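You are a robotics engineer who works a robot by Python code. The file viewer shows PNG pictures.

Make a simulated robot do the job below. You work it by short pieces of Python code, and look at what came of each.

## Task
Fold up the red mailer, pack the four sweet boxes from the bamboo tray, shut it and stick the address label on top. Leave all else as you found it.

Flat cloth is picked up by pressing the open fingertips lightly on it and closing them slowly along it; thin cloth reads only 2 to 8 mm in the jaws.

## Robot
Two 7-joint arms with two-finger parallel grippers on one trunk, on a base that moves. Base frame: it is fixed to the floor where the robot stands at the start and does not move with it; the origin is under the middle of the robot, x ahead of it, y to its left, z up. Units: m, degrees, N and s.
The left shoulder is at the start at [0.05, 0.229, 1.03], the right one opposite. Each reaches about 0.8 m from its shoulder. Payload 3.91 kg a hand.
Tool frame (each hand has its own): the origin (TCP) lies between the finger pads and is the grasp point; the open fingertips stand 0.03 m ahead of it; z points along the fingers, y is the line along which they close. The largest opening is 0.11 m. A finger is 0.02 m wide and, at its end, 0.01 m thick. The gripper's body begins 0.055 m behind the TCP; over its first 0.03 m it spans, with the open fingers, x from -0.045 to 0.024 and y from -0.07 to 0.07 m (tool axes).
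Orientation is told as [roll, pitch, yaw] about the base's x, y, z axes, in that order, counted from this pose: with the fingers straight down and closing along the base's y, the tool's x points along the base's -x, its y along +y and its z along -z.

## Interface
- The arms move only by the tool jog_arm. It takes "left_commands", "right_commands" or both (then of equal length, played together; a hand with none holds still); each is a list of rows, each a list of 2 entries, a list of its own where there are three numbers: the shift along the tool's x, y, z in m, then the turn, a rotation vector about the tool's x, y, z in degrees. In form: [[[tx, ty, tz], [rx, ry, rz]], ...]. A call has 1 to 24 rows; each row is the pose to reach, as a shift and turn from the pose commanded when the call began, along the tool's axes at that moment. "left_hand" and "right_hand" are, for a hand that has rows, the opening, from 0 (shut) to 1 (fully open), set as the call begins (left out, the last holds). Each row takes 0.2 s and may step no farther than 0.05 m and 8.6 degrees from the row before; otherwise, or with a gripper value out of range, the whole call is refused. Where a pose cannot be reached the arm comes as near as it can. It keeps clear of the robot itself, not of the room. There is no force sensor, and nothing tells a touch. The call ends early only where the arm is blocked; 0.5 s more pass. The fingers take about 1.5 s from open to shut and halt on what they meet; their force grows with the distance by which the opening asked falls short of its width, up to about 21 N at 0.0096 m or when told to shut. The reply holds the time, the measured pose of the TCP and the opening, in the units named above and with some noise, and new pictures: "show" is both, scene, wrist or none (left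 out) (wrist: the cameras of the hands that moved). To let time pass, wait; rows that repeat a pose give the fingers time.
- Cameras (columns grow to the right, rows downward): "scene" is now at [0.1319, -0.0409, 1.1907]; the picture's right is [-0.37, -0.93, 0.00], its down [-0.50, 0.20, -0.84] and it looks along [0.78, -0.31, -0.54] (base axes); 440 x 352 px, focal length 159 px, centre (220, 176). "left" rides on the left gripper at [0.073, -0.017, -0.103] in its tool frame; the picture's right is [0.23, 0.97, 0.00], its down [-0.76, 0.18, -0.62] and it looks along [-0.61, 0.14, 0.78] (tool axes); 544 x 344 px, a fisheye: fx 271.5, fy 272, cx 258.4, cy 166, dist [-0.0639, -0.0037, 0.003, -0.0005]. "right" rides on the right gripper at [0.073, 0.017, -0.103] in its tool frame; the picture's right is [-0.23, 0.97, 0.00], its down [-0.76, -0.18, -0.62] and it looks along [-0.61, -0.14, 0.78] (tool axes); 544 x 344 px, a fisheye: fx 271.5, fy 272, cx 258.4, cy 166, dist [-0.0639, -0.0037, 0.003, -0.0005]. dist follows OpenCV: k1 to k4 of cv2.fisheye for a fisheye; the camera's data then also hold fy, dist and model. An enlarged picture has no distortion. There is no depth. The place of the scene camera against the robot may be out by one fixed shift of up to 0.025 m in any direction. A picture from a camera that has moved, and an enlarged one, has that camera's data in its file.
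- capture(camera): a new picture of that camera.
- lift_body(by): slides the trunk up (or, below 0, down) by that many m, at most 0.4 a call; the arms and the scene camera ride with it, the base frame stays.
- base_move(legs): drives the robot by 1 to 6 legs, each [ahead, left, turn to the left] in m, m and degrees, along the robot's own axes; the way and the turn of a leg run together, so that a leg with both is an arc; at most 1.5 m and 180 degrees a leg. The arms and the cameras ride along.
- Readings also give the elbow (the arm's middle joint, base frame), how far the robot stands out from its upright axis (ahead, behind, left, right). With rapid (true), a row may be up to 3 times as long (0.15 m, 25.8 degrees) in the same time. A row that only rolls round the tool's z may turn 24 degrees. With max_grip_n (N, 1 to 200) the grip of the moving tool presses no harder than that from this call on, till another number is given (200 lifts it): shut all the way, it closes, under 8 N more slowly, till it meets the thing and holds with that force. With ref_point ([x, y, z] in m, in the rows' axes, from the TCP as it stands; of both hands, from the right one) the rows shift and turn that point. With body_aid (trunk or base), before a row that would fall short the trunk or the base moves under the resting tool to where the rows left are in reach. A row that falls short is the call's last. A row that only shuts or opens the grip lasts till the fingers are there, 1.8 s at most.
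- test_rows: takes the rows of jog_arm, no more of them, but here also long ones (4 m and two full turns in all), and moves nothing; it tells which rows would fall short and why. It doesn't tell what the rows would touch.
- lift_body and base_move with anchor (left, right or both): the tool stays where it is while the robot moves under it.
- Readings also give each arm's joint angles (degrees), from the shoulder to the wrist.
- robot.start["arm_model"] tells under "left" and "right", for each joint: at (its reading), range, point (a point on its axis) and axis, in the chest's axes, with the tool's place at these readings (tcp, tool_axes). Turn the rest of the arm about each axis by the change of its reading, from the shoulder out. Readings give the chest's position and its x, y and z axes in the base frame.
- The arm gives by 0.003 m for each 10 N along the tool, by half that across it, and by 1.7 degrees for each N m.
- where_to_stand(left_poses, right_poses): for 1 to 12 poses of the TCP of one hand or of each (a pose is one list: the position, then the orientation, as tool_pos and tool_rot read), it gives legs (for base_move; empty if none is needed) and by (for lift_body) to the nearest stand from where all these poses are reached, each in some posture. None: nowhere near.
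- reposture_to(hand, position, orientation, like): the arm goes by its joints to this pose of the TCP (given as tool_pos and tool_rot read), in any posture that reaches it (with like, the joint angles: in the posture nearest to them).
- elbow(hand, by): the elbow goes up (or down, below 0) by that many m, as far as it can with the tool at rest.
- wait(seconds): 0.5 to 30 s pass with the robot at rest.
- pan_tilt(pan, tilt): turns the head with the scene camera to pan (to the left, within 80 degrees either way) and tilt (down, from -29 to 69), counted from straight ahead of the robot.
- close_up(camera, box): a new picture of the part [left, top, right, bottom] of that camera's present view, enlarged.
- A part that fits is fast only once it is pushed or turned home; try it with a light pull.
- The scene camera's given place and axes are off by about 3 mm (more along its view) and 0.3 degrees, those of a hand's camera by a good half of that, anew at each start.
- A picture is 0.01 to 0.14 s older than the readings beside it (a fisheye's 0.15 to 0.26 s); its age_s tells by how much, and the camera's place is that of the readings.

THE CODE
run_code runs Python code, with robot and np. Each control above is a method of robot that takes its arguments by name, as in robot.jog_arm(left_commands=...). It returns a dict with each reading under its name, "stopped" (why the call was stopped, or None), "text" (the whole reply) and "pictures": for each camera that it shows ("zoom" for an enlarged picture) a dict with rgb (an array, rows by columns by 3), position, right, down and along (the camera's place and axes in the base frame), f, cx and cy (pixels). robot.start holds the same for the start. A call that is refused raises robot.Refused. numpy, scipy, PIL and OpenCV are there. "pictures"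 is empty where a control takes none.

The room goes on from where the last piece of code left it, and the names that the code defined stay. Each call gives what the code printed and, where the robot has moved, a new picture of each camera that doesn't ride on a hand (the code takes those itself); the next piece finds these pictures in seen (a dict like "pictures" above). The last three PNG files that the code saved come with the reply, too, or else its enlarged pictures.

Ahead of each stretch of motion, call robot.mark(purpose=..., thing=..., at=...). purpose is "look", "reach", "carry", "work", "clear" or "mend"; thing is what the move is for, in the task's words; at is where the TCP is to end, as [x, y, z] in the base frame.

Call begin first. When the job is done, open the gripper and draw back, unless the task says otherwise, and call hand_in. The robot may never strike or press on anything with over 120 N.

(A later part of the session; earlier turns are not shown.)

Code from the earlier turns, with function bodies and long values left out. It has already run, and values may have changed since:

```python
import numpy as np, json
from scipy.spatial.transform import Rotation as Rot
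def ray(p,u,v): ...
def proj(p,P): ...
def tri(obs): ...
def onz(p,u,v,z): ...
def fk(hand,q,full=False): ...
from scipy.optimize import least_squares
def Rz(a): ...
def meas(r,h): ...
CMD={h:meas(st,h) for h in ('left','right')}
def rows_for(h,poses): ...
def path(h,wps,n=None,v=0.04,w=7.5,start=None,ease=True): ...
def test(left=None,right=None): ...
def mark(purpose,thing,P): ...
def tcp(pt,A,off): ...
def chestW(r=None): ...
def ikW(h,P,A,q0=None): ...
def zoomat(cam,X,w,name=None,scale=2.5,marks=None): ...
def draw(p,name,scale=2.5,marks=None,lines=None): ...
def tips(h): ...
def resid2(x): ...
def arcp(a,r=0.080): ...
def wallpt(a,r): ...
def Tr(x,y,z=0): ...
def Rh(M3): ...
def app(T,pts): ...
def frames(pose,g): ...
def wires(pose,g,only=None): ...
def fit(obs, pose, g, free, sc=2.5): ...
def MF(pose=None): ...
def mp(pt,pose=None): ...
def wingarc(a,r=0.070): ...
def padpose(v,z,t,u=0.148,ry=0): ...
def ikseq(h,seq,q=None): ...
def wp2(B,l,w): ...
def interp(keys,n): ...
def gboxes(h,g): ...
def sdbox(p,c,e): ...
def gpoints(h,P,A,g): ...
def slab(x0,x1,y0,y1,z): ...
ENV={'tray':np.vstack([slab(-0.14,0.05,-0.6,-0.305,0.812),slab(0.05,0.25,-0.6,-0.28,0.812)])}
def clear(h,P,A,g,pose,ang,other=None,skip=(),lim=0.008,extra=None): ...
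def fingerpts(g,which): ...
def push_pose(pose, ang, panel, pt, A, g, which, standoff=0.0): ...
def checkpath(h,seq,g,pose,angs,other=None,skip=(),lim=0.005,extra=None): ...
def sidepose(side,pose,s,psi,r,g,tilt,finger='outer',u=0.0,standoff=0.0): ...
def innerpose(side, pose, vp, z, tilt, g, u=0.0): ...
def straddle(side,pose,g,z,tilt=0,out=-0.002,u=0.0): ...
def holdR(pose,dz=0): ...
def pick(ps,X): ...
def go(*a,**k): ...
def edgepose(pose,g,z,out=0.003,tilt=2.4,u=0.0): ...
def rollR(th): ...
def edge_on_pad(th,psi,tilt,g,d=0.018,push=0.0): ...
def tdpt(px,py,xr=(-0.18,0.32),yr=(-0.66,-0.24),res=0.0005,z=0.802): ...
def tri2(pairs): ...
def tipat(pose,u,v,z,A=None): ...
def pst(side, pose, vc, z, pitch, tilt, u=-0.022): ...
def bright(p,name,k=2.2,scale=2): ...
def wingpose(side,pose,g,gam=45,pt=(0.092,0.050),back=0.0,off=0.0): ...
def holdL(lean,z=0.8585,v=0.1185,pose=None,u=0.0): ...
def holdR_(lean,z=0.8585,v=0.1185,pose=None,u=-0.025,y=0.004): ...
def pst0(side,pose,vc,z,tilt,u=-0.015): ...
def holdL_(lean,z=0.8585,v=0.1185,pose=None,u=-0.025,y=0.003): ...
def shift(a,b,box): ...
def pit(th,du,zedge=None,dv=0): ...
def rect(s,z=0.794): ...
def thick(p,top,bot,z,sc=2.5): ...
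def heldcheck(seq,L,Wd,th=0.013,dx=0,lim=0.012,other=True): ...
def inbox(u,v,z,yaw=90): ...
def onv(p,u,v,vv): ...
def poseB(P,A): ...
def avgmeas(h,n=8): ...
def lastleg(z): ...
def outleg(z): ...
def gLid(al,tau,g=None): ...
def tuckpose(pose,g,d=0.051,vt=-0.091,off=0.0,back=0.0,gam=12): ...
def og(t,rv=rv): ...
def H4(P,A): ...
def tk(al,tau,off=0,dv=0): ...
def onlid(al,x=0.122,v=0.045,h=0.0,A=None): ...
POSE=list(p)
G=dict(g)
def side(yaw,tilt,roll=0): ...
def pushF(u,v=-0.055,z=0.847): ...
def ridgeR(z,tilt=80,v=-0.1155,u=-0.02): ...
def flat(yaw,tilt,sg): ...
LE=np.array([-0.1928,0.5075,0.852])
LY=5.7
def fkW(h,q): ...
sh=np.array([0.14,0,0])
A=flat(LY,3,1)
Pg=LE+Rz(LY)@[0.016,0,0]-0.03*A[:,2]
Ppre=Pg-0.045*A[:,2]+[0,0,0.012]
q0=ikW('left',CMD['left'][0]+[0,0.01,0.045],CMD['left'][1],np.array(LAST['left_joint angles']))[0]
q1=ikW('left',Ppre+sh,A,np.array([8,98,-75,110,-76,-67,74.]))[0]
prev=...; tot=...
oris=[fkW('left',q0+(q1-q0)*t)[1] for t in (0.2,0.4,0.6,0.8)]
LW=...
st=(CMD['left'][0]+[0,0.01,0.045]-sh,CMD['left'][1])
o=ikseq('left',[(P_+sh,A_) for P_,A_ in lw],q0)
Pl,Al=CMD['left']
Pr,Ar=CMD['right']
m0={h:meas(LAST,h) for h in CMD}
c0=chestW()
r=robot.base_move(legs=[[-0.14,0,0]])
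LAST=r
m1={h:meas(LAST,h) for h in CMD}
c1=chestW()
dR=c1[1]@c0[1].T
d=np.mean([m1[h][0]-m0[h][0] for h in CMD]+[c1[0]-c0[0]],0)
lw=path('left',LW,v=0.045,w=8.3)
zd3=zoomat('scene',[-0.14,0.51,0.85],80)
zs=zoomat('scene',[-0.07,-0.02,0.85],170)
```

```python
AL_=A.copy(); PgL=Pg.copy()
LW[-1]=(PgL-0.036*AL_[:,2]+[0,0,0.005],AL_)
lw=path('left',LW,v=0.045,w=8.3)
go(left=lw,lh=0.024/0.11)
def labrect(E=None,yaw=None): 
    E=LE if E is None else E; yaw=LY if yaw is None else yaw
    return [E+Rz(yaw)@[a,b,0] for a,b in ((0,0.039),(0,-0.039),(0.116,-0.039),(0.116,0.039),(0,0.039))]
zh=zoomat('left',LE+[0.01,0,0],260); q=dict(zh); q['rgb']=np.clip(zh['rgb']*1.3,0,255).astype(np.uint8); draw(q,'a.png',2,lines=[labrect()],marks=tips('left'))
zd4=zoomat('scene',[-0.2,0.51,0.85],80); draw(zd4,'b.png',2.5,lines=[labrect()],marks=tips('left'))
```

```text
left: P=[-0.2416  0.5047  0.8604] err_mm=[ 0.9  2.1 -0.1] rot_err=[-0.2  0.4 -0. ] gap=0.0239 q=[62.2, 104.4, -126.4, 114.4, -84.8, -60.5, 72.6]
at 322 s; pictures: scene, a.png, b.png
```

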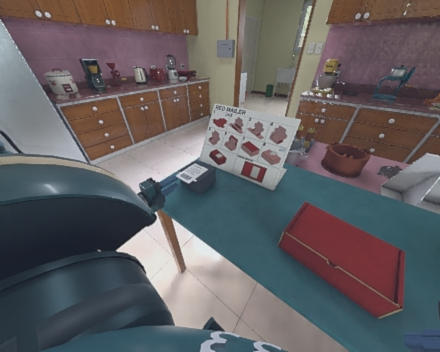

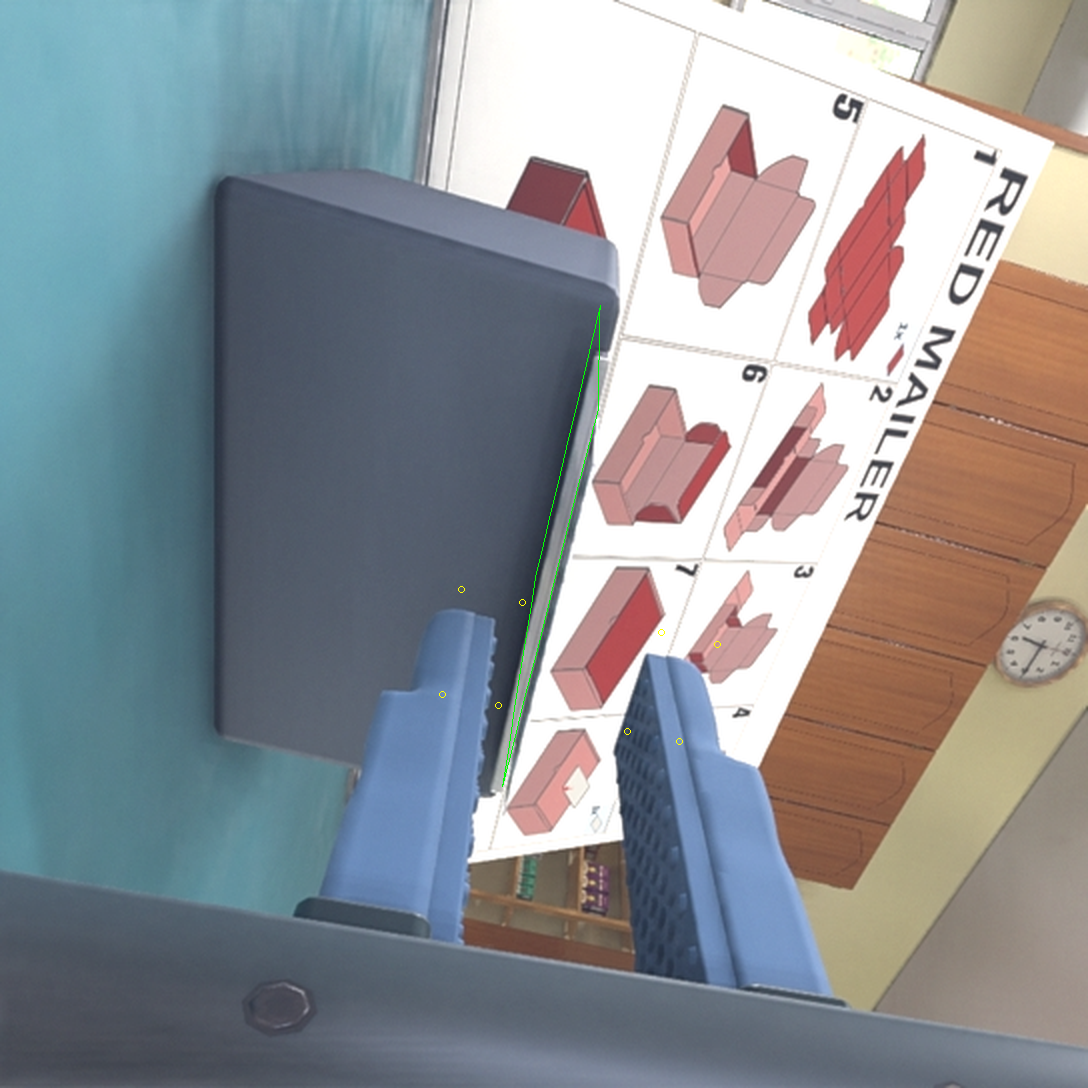

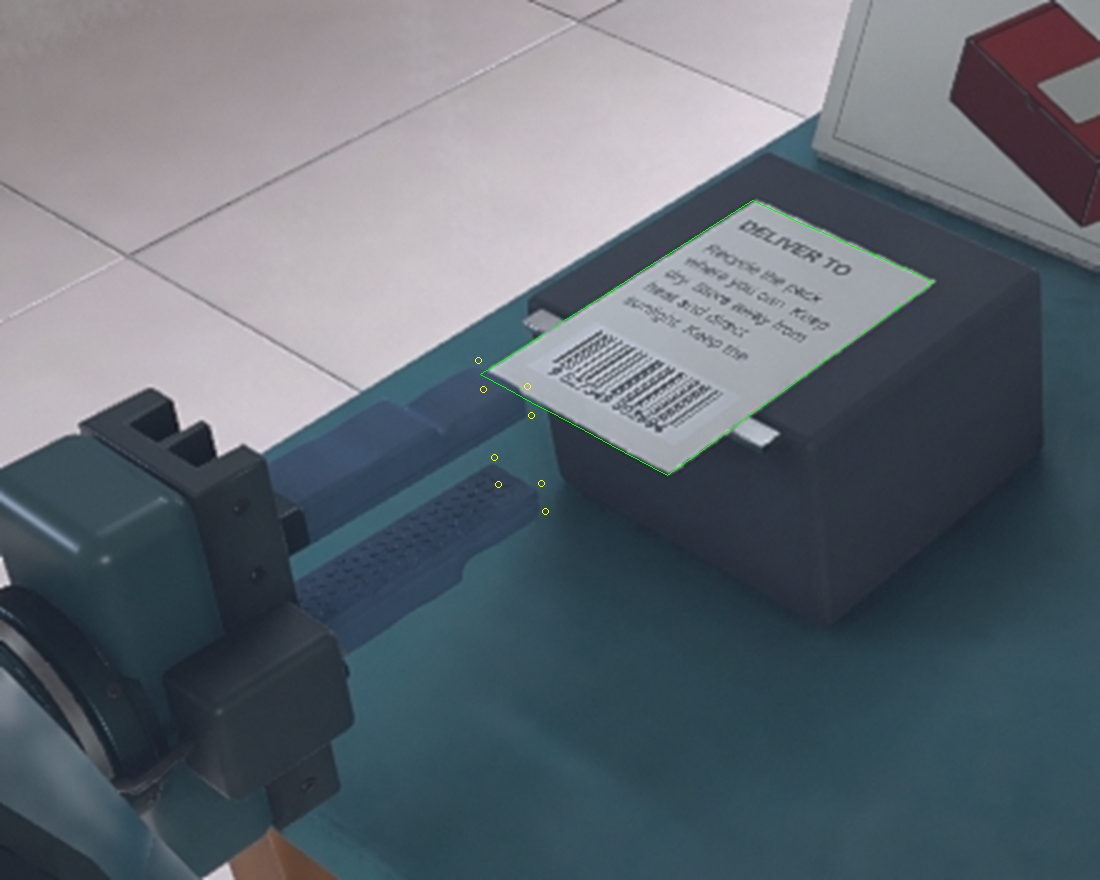

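```python
PgL=PgL+[0,-0.0015,0.001]
go(left=path('left',[(PgL,AL_)],n=3),lh=0.012/0.11)
Pm,Am=meas(LAST,'left')
zh=zoomat('left',Pm+Am@[0,0,0.022],110); q=dict(zh); q['rgb']=np.clip(zh['rgb']*1.3,0,255).astype(np.uint8); draw(q,'a.png',2,marks=tips('left')+labrect()[:2])
zd4=zoomat('scene',[-0.19,0.51,0.85],50); draw(zd4,'b.png',2.5,marks=tips('left'))
```

```text
left: P=[-0.2074  0.506   0.8534] err_mm=[-0.7  1.4 -1.2] rot_err=[-0.1  0.3 -0. ] gap=0.0119 q=[63.4, 99.4, -124.2, 110.7, -80.6, -58.5, 71.6]
at 324 s; pictures: scene, a.png, b.png
```

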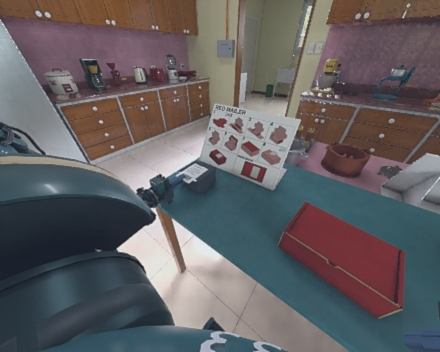

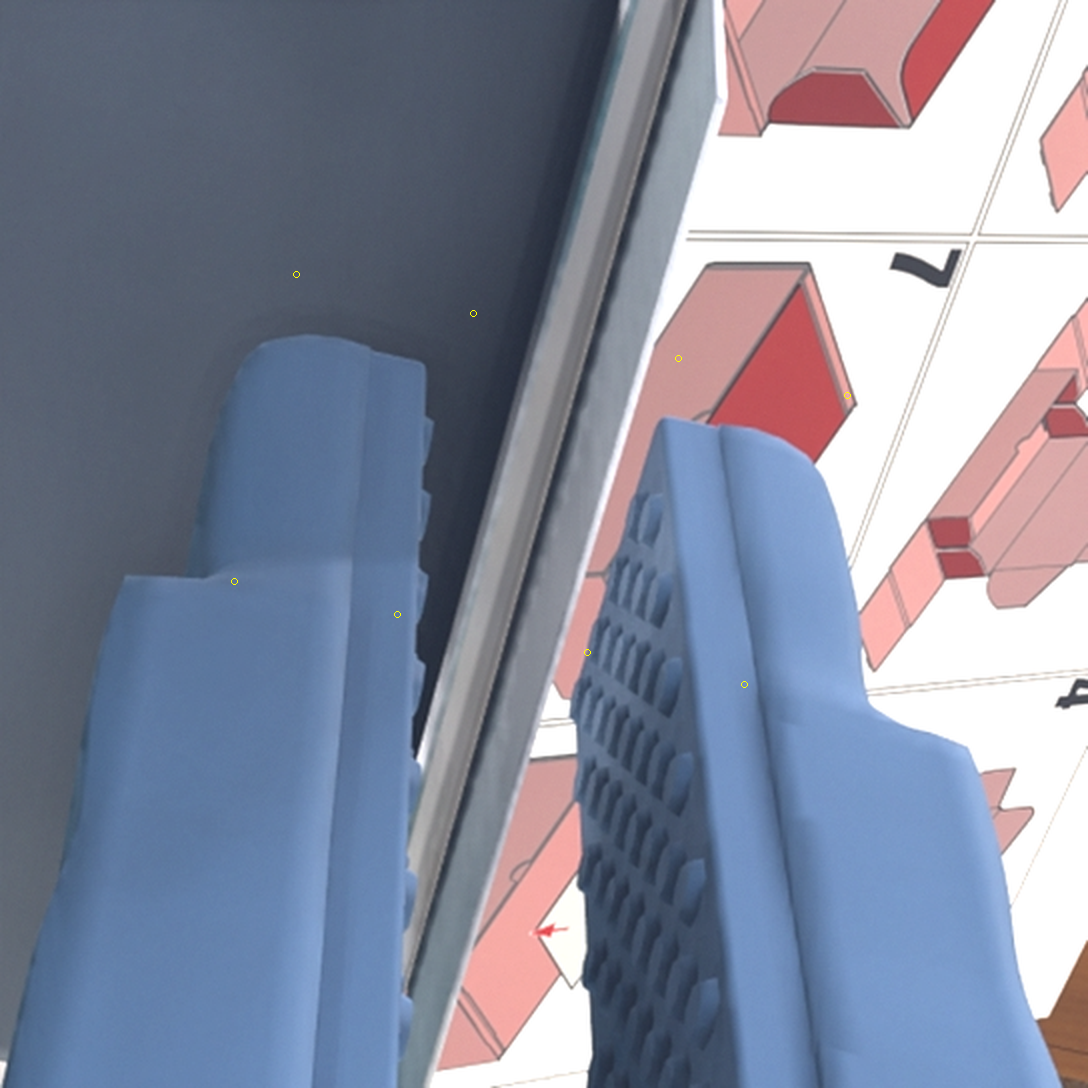

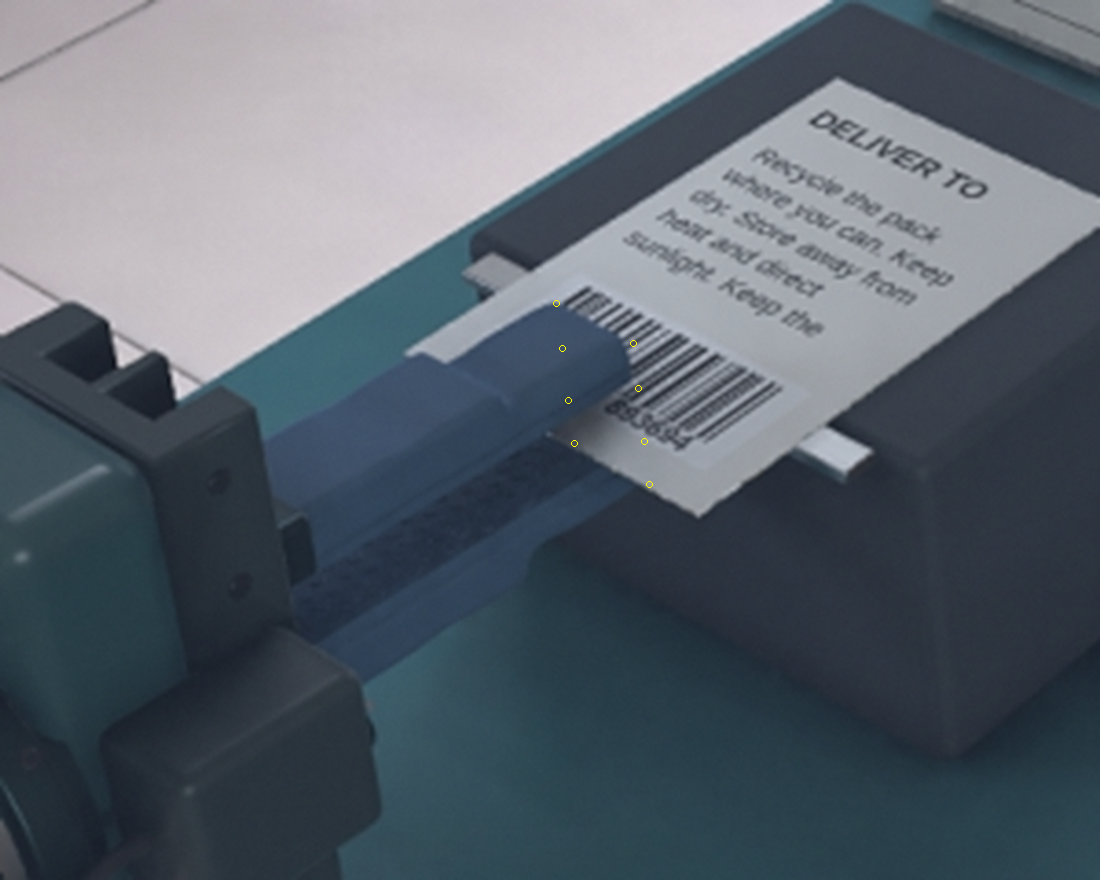

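```python
tipc=PgL+0.023*AL_[:,2]+[0,0,0.0028]; AL_=flat(LY,2,1); PgL=tipc-0.023*AL_[:,2]
go(left=[(PgL,AL_)],quiet=True)
go(left=[(PgL,AL_)],lh=0,grip=200)
Pm,Am=meas(LAST,'left')
zh=zoomat('left',Pm+Am@[0,0,0.03],200); bright(zh,'a.png',1.3,2)
zd5=zoomat('scene',[-0.16,0.51,0.85],70); draw(zd5,'b.png',2.5,lines=[labrect()])
```

```text
left: P=[-0.2062  0.5061  0.8577] err_mm=[0.5 1.4 0.7] rot_err=[-0.3 -0.2 -0.1] gap=0.0 q=[63.3, 98.9, -124.5, 110.3, -81.0, -60.4, 72.2]
at 325 s; pictures: scene, a.png, b.png
```

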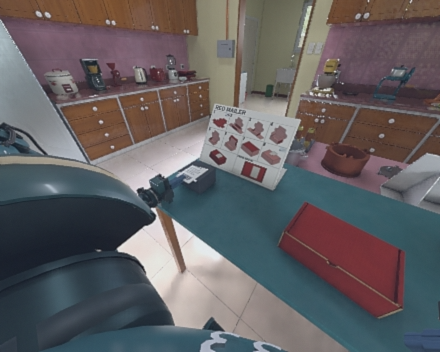

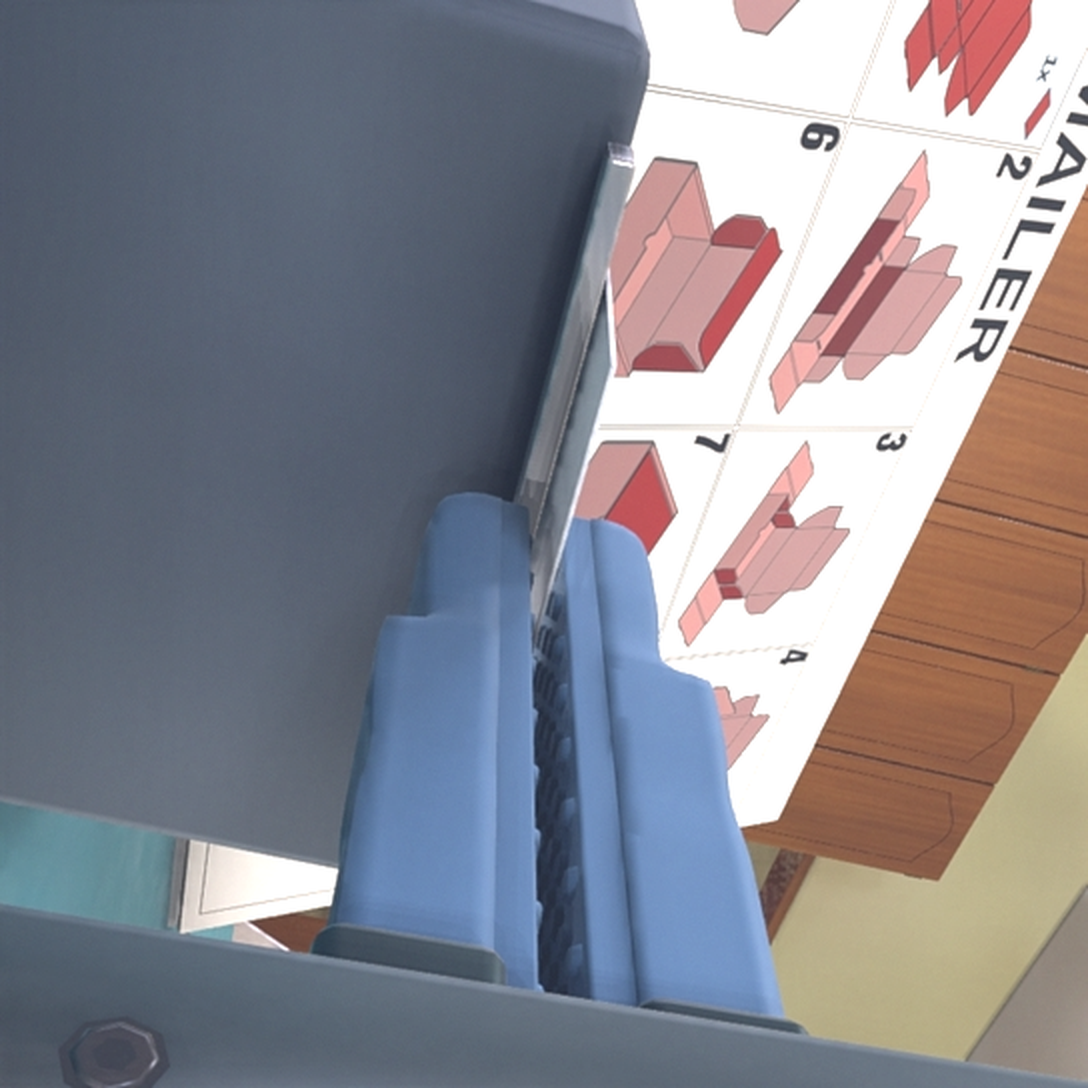

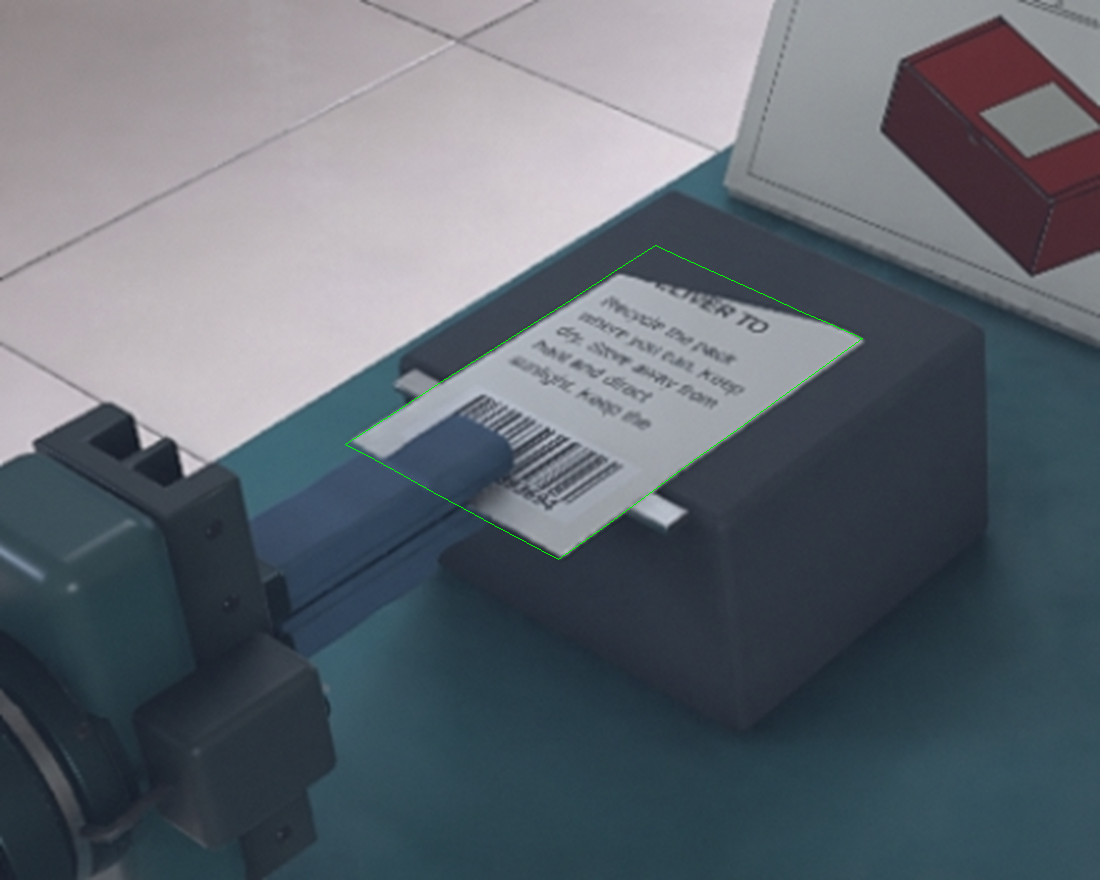

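```python
bk=-(Rz(LY)@[1,0,0])
rows=[(PgL+b*bk+[0,0,h],AL_) for b,h in ((0.0005,0.003),(0.002,0.008),(0.006,0.016),(0.010,0.022))]
mark('carry','address label',mp([-0.07,-0.02,0.885],POSE))
go(left=rows)
Pm,Am=meas(LAST,'left')
zh=zoomat('left',Pm+Am@[0,0,0.05],260); bright(zh,'a.png',1.3,2)
zd6=zoomat('scene',[-0.16,0.51,0.85],70); draw(zd6,'b.png',2.5,lines=[labrect()])
```

```text
left: P=[-0.2164  0.5039  0.8779] err_mm=[ 0.3  0.3 -1.1] rot_err=[-0.3  0.2 -0.2] gap=0.0 q=[63.1, 104.2, -121.8, 114.6, -82.5, -56.6, 71.8]
at 326 s; pictures: scene, a.png, b.png
```

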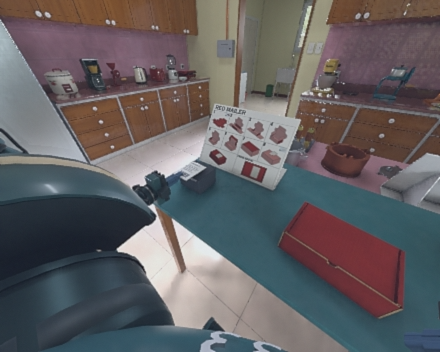

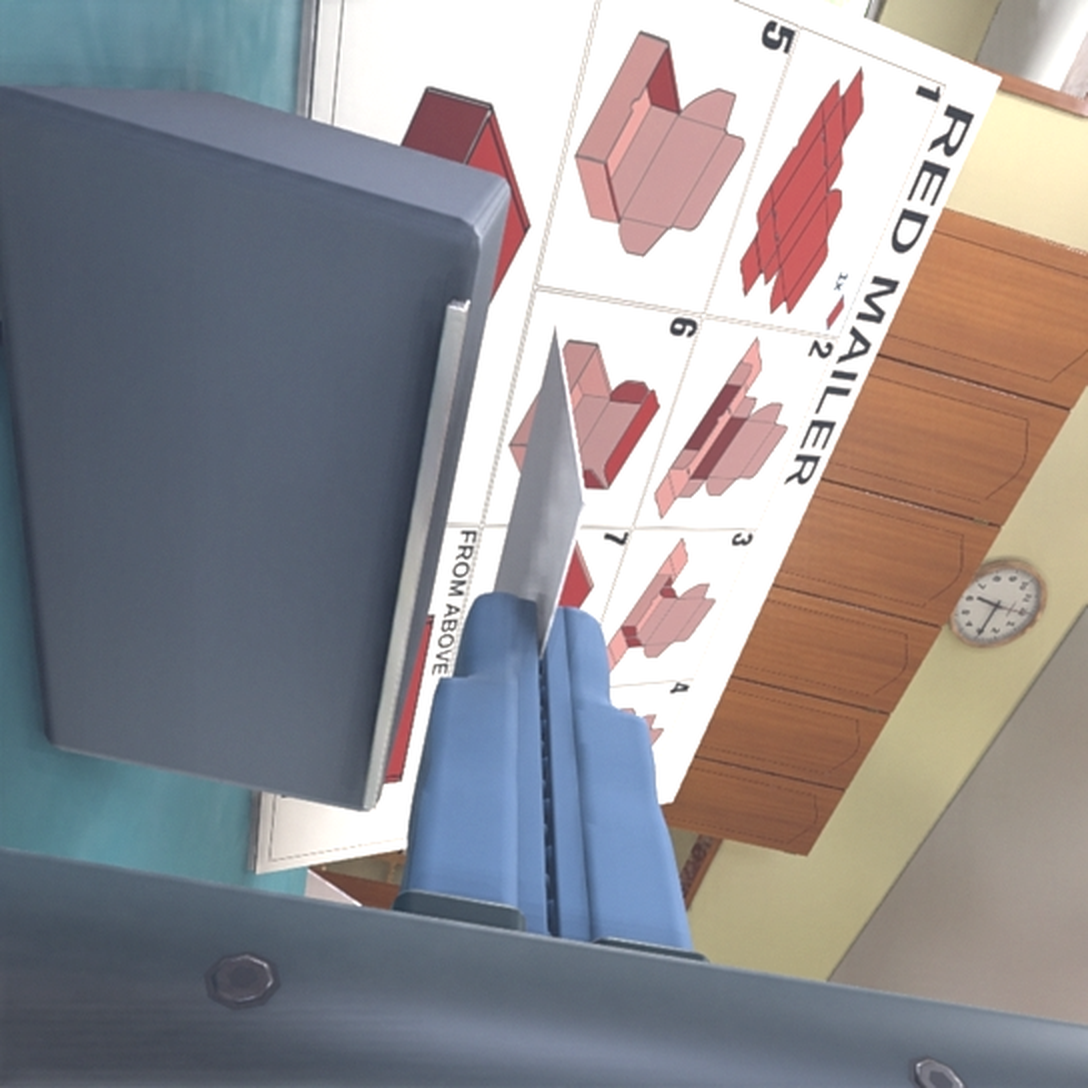

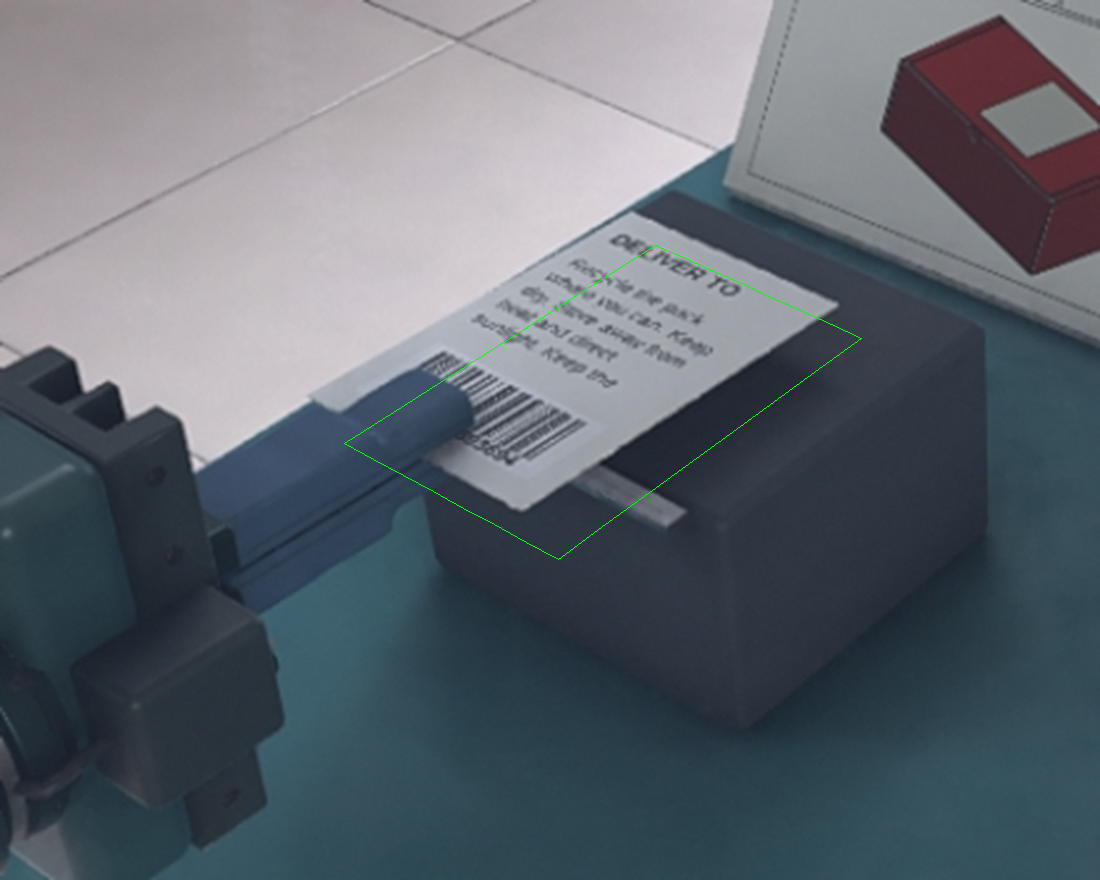

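```python
Pm,Am=meas(LAST,'left')
sc={'NL':(308,398),'NR':(521,512),'FR':(840,303),'FL':(634,212)}; hc={'NL':(584,503),'FL':(555,326)}
def labpts(x,P,A):
    R=Rot.from_rotvec(np.radians(x[3:6])).as_matrix()
    return {k:P+A@(x[:3]+R@[a,0,b]) for k,(a,b) in {'NL':(0.039,0),'NR':(-0.039,0),'FR':(-0.039,0.116),'FL':(0.039,0.116)}.items()}
def rs(x):
    c=labpts(x,Pm,Am); return np.concatenate([proj(zd6,c[k])*2.5-sc[k] for k in sc]+[0.3*(proj(zh,c[k])*2-hc[k]) for k in hc])
s_=least_squares(rs,[0,0,0.015,0,0,0],x_scale=[.001]*3+[1]*3); XL=s_.x; print(XL.round(4),s_.fun.round(0))
mark('look','red mailer lid',CMD['left'][0])
r=robot.pan_tilt(pan=0,tilt=40); LAST=r
zs=zoomat('scene',[-0.07,-0.02,0.84],120); bright(zs,'a.png',1.3,2.5)
draw(zs,'b.png',2.5,lines=wires(POSE,G,['lid','F','sL','sR']))
```

```text
[-0.0044 -0.0003  0.0111 -0.126  -0.1678 -1.2003] [-3.  2.  1.  1.  5. -1. -0.  1.  4. -2.  1. -3.]
at 328 s; pictures: scene, a.png, b.png
```

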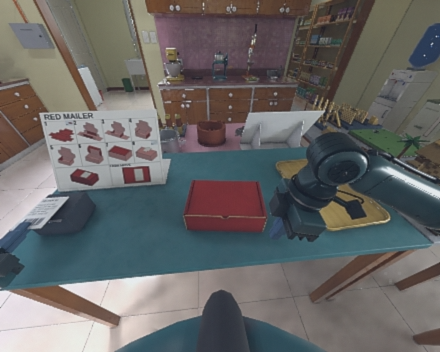

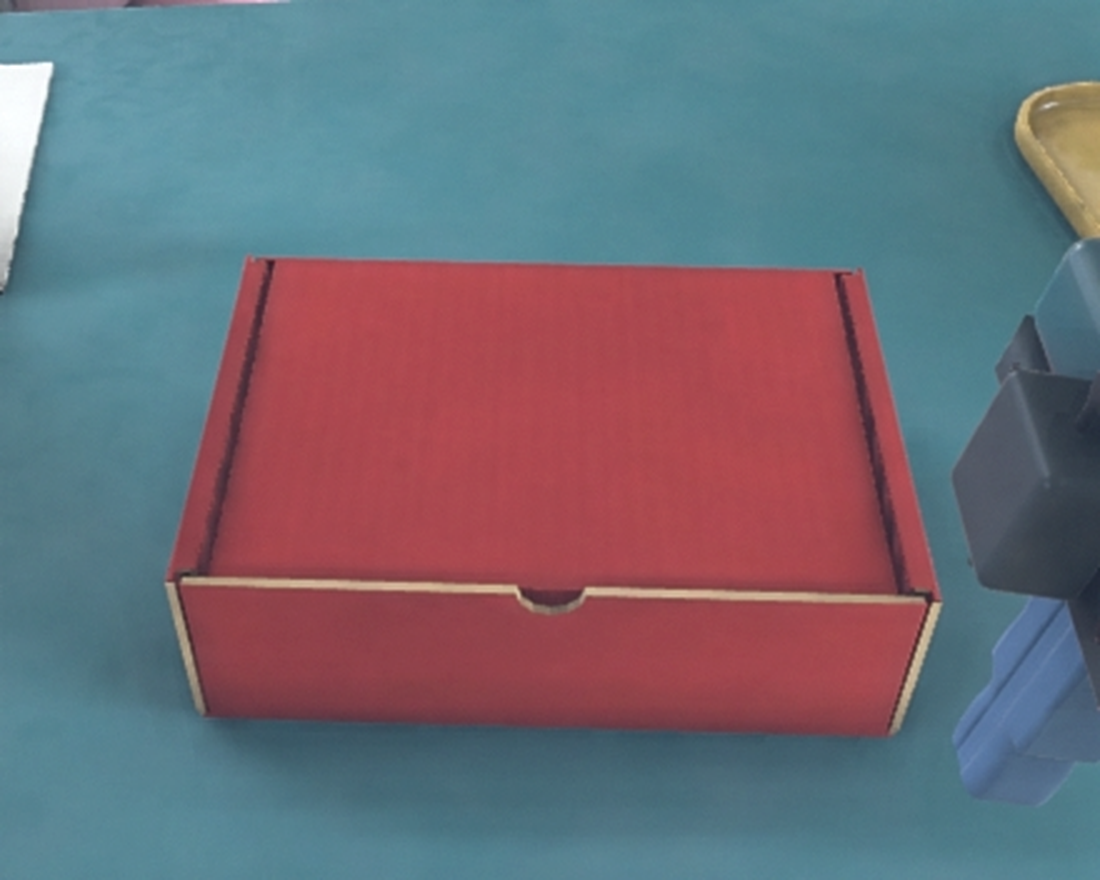

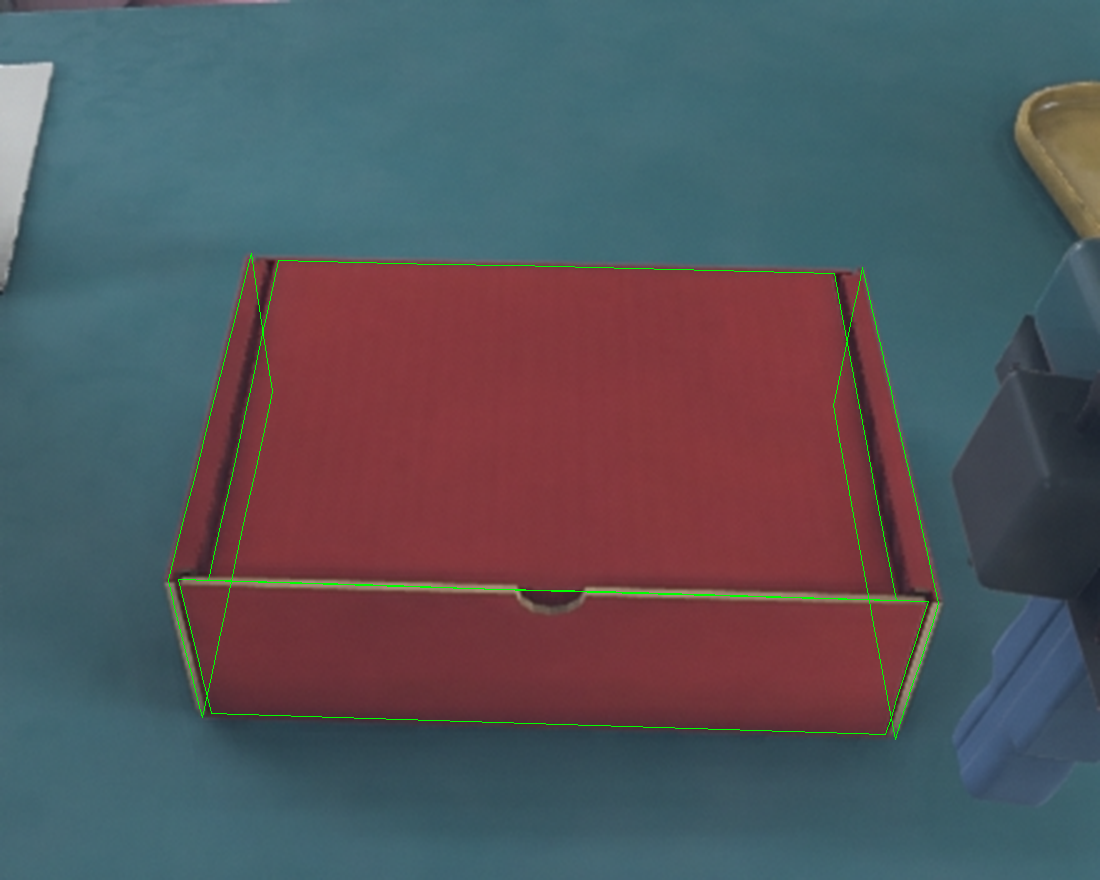

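```python
LOFF=np.array([-0.002,0,0.013])
def labpose(h,th=8.5,du=0,dv=0,dyaw=0):
    A=flat(POSE[2]+dyaw,th,1); return (tcp(mp([0.0575+du,-0.0203+dv,0.8603+h],POSE),A,LOFF+[0,0,0.116]),A)
H1=labpose(0.010)
lw=path('left',[(CMD['left'][0]+[0.005,-0.015,0.025],flat(5,3,1)),(np.array([-0.17,0.33,0.915]),flat(2,5,1)),(np.array([-0.15,0.14,0.915]),flat(0,7,1)),(H1[0]+[0,0.03,0.014],H1[1]),H1],v=0.042)
AV=side(0,89.99)
def press(u,v,z): return (tcp(mp([u,v,z],POSE),AV,[0,0,0.03]),AV)
R1=press(0.058,-0.035,0.90)
rw=path('right',[(np.array([-0.09,-0.11,0.94]),side(0,85)),R1],v=0.035)
checkpath('left',lw,0,POSE,G,(*R1,0),lim=0.012); checkpath('right',rw,0,POSE,G,(*H1,0),lim=0.015)
checkpath('left',[labpose(0)],0.004,POSE,G,(*press(0.058,-0.02,0.86),0),lim=0.02)
print(len(lw),len(rw)); test(left=lw+[labpose(0)],right=rw+[press(0.058,-0.02,0.858),press(-0.03,-0.02,0.855)])
print([x[2] for x in ikseq('left',lw)])
```

```text
left 0 ['f-mid/F:3', 'f-tip/lid:8', 'f-mid/tuck:9']
15 8
TEST 16 every row is in reach
[24, 19, 14, 10, 6, 4, 3, 4, 5, 8, 11, 16, 22, 27, 26]
at 328 s; pictures: scene
```

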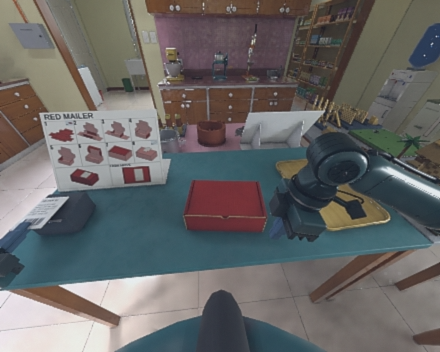

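```python
mark('carry','address label',labpose(0)[0])
go(left=lw,right=rw)
def target(h=0.0): return [mp([a,-0.0203+b,0.8603+h-(0.0575-a)*0.035],POSE) for a,b in ((-0.0585,0.039),(-0.0585,-0.039),(0.0575,-0.039),(0.0575,0.039),(-0.0585,0.039))]
def held():
    P,A=meas(LAST,'left'); return [P+A@(LOFF+[a,0,b]) for a,b in ((0.039,0),(-0.039,0),(-0.039,0.116),(0.039,0.116),(0.039,0))]
zs=zoomat('scene',[-0.07,-0.03,0.86],110); draw(zs,'b.png',2.5,lines=[held()])
zr=zoomat('right',mp([0.01,-0.02,0.865],POSE),300); draw(zr,'a.png',2,lines=[held()]+wires(POSE,G,['lid']))
zl=zoomat('left',mp([0.0,-0.02,0.865],POSE),260); draw(zl,'c.png',2,lines=[held()])
```

```text
left: P=[-0.1436 -0.0356  0.8891] err_mm=[-0.3  1.8 -0.3] rot_err=[-0.5  0.2  0.2] gap=0.0 q=[57.1, 9.7, -103.2, 113.2, -27.2, -105.6, 5.8]
right: P=[-0.0181 -0.0581  0.9303] err_mm=[-2.3  0.2  0.3] rot_err=[ 0.2 -0.4 -0. ] gap=0.0 q=[80.2, 13.9, -72.9, 70.9, 75.7, -100.2, -33.7]
at 332 s; pictures: scene, b.png, a.png, c.png
```

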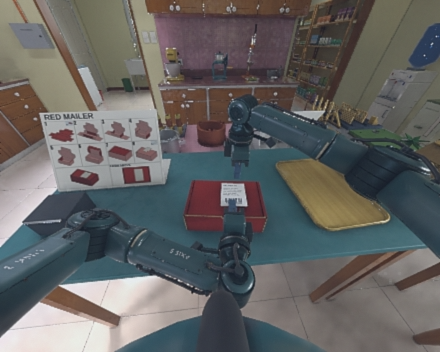

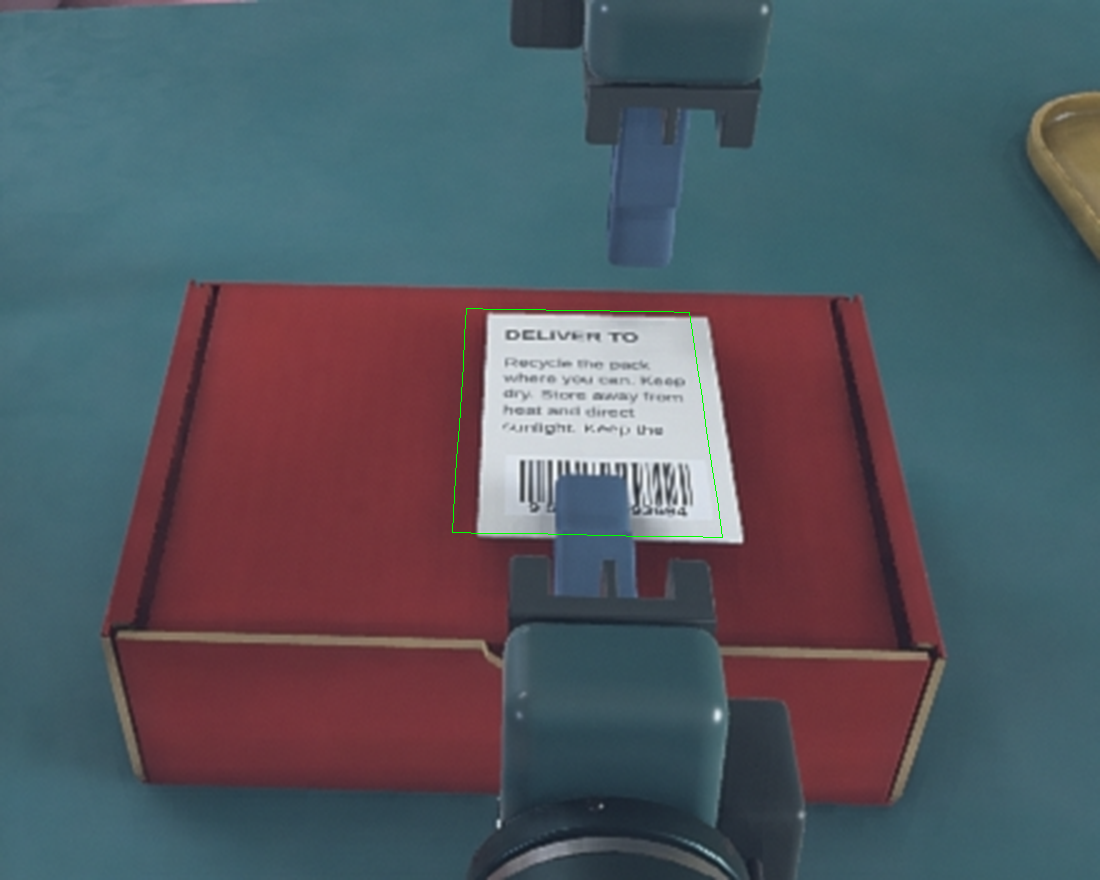

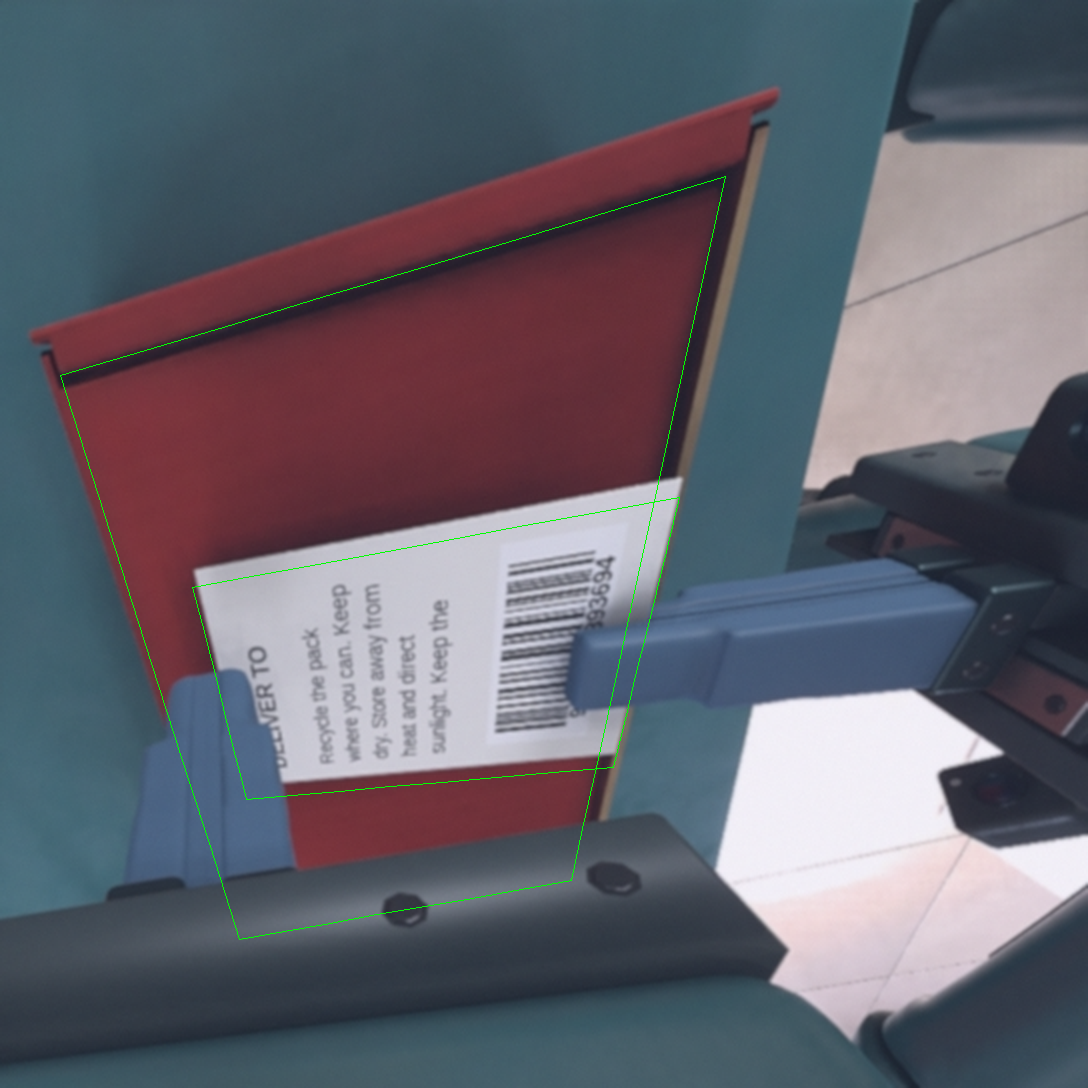

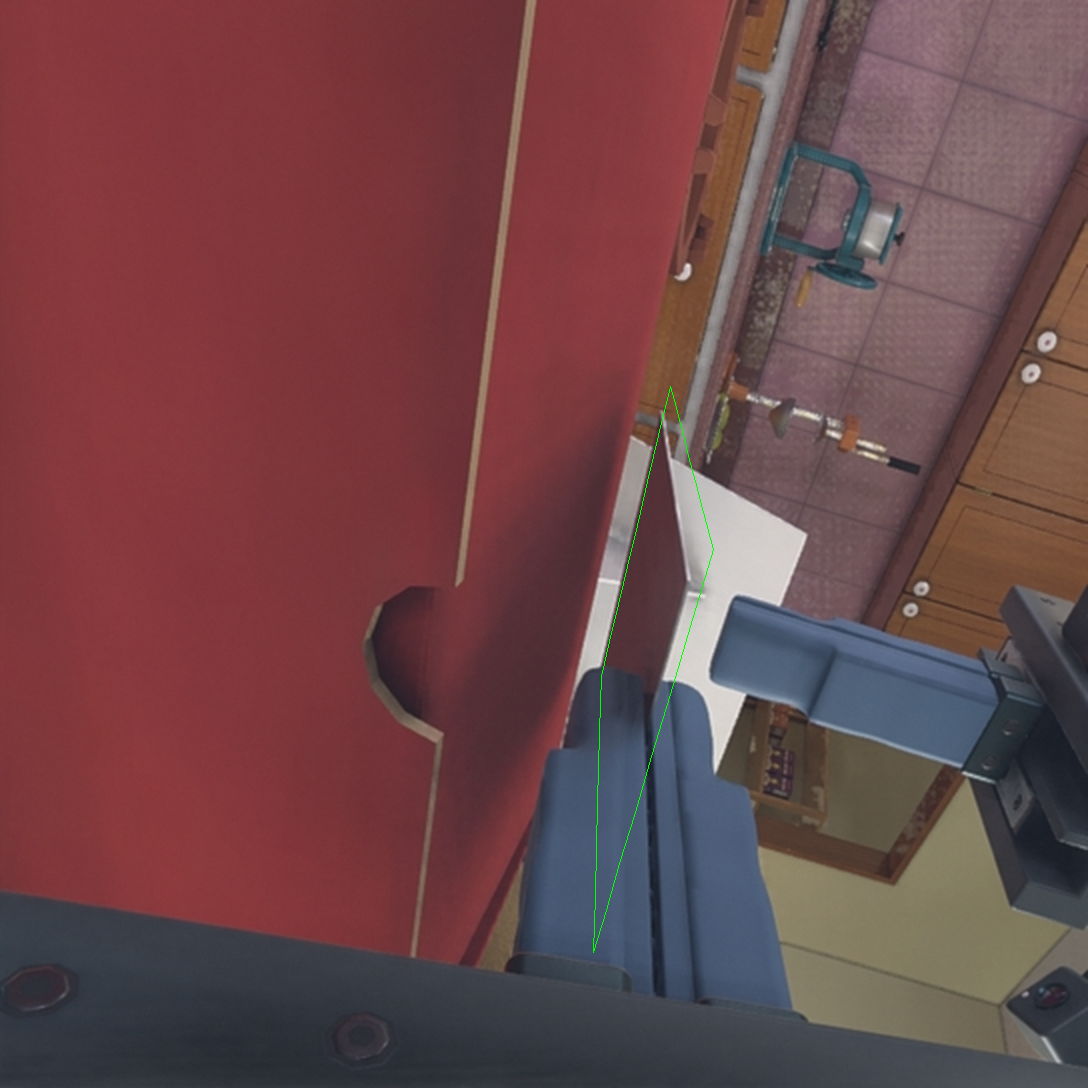

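```python
obs=[(zs,'sL',(-0.0785,0.081,-0.0013),(102,636)),(zs,'sR',(-0.0785,-0.081,-0.0013),(946,658)),(zs,'sL',(0.0785,0.081,-0.0013),(191,281)),(zs,'sR',(0.0785,-0.081,-0.0013),(861,296))]
ps_,_=fit(obs,POSE,G,['x','y','yaw'])
M=np.linalg.inv(MF(ps_))
S4={'FL':(487,314),'FR':(708,317),'NR':(744,543),'NL':(477,537)}; R4={'FR':(195,570),'NR':(682,477),'NL':(615,755)}
for k in R4:
    X,e=tri([(zs,S4[k][0]/2.5,S4[k][1]/2.5),(zr,R4[k][0]/2,R4[k][1]/2)]); print(k,(M@np.r_[X,1]).round(4),e)
for k,a,b in (('sR front',(946,658),(778,90)),('sR back',(861,296),(29,332))):
    X,e=tri([(zs,a[0]/2.5,a[1]/2.5),(zr,b[0]/2,b[1]/2)]); print(k,(M@np.r_[X,1]).round(4),e)
for k in S4: print(k,(M@np.r_[onz(zs,S4[k][0]/2.5,S4[k][1]/2.5,0.8698 if k[0]=='F' else 0.887),1]).round(4))
```

```text
fit [-0.0735 -0.0212 -1.7011] {} res [-4.  0.  3.  1. -2. -2.  3. -4.]
FR [ 0.0556 -0.0632  0.8705  1.    ] [0.001, 0.001]
NR [-0.0573 -0.0625  0.8864  1.    ] [0.0011, 0.0011]
NL [-0.0569  0.0143  0.8864  1.    ] [0.0013, 0.0013]
sR front [-0.0759 -0.1219  0.8593  1.    ] [0.001, 0.001]
sR back [ 0.0814 -0.1216  0.8584  1.    ] [0.0013, 0.0013]
FL [0.0548 0.0131 0.8698 1.    ]
FR [ 0.0556 -0.0641  0.8698  1.    ]
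NR [-0.0583 -0.0635  0.887   1.    ]
NL [-0.0585  0.0133  0.887   1.    ]
at 332 s; pictures: none, as the robot has not moved
```

```python
def onu(p,uv,uu):
    d=ray(p,uv[0]/2,uv[1]/2); d=d[1] if isinstance(d,tuple) else d; c=p['pos'] if 'pos' in p else p['position']
    c=(M@np.r_[c,1])[:3]; d=M[:3,:3]@d; return (c+d*(uu-c[0])/d[0]).round(4)
a=onu(zl,(661,411),0.055); b=onu(zl,(637,411),0.0775); print(a,b)
gap=a[2]-(b[2]-0.0008); print('far edge above lid',gap)
lw=[labpose(0.010-gap*t,du=0.002*min(1,t*2),dv=0.005*min(1,t*2)) for t in (0.3,0.7,0.97)]
rw=[press(0.0595,v,z) for v,z in ((-0.027,0.888),(-0.021,0.874),(-0.0205,0.867))]
go(left=lw,right=rw)
zs=zoomat('scene',[-0.07,-0.03,0.86],110); draw(zs,'b.png',2.5,lines=[target()])
zr=zoomat('right',mp([0.03,-0.02,0.865],POSE),220); bright(zr,'a.png',1.2,2)
zl=zoomat('left',mp([0.04,-0.01,0.865],POSE),110); bright(zl,'c.png',1.3,2)
```

```text
[0.055  0.015  0.8686] [0.0775 0.0094 0.861 ]
far edge above lid 0.008400000000000074
left: P=[-0.1414 -0.0306  0.8836] err_mm=[-0.3  1.8  2.4] rot_err=[-0.5  0.2  0.2] gap=0.0 q=[56.7, 10.7, -103.7, 112.8, -27.9, -104.7, 6.7]
right: P=[-0.0153 -0.0429  0.8981] err_mm=[-1.5  0.9  1.1] rot_err=[ 0.2 -0.4 -0. ] gap=0.0 q=[77.5, 11.2, -74.3, 67.9, 73.3, -96.9, -34.2]
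at 333 s; pictures: scene, b.png, a.png, c.png
```

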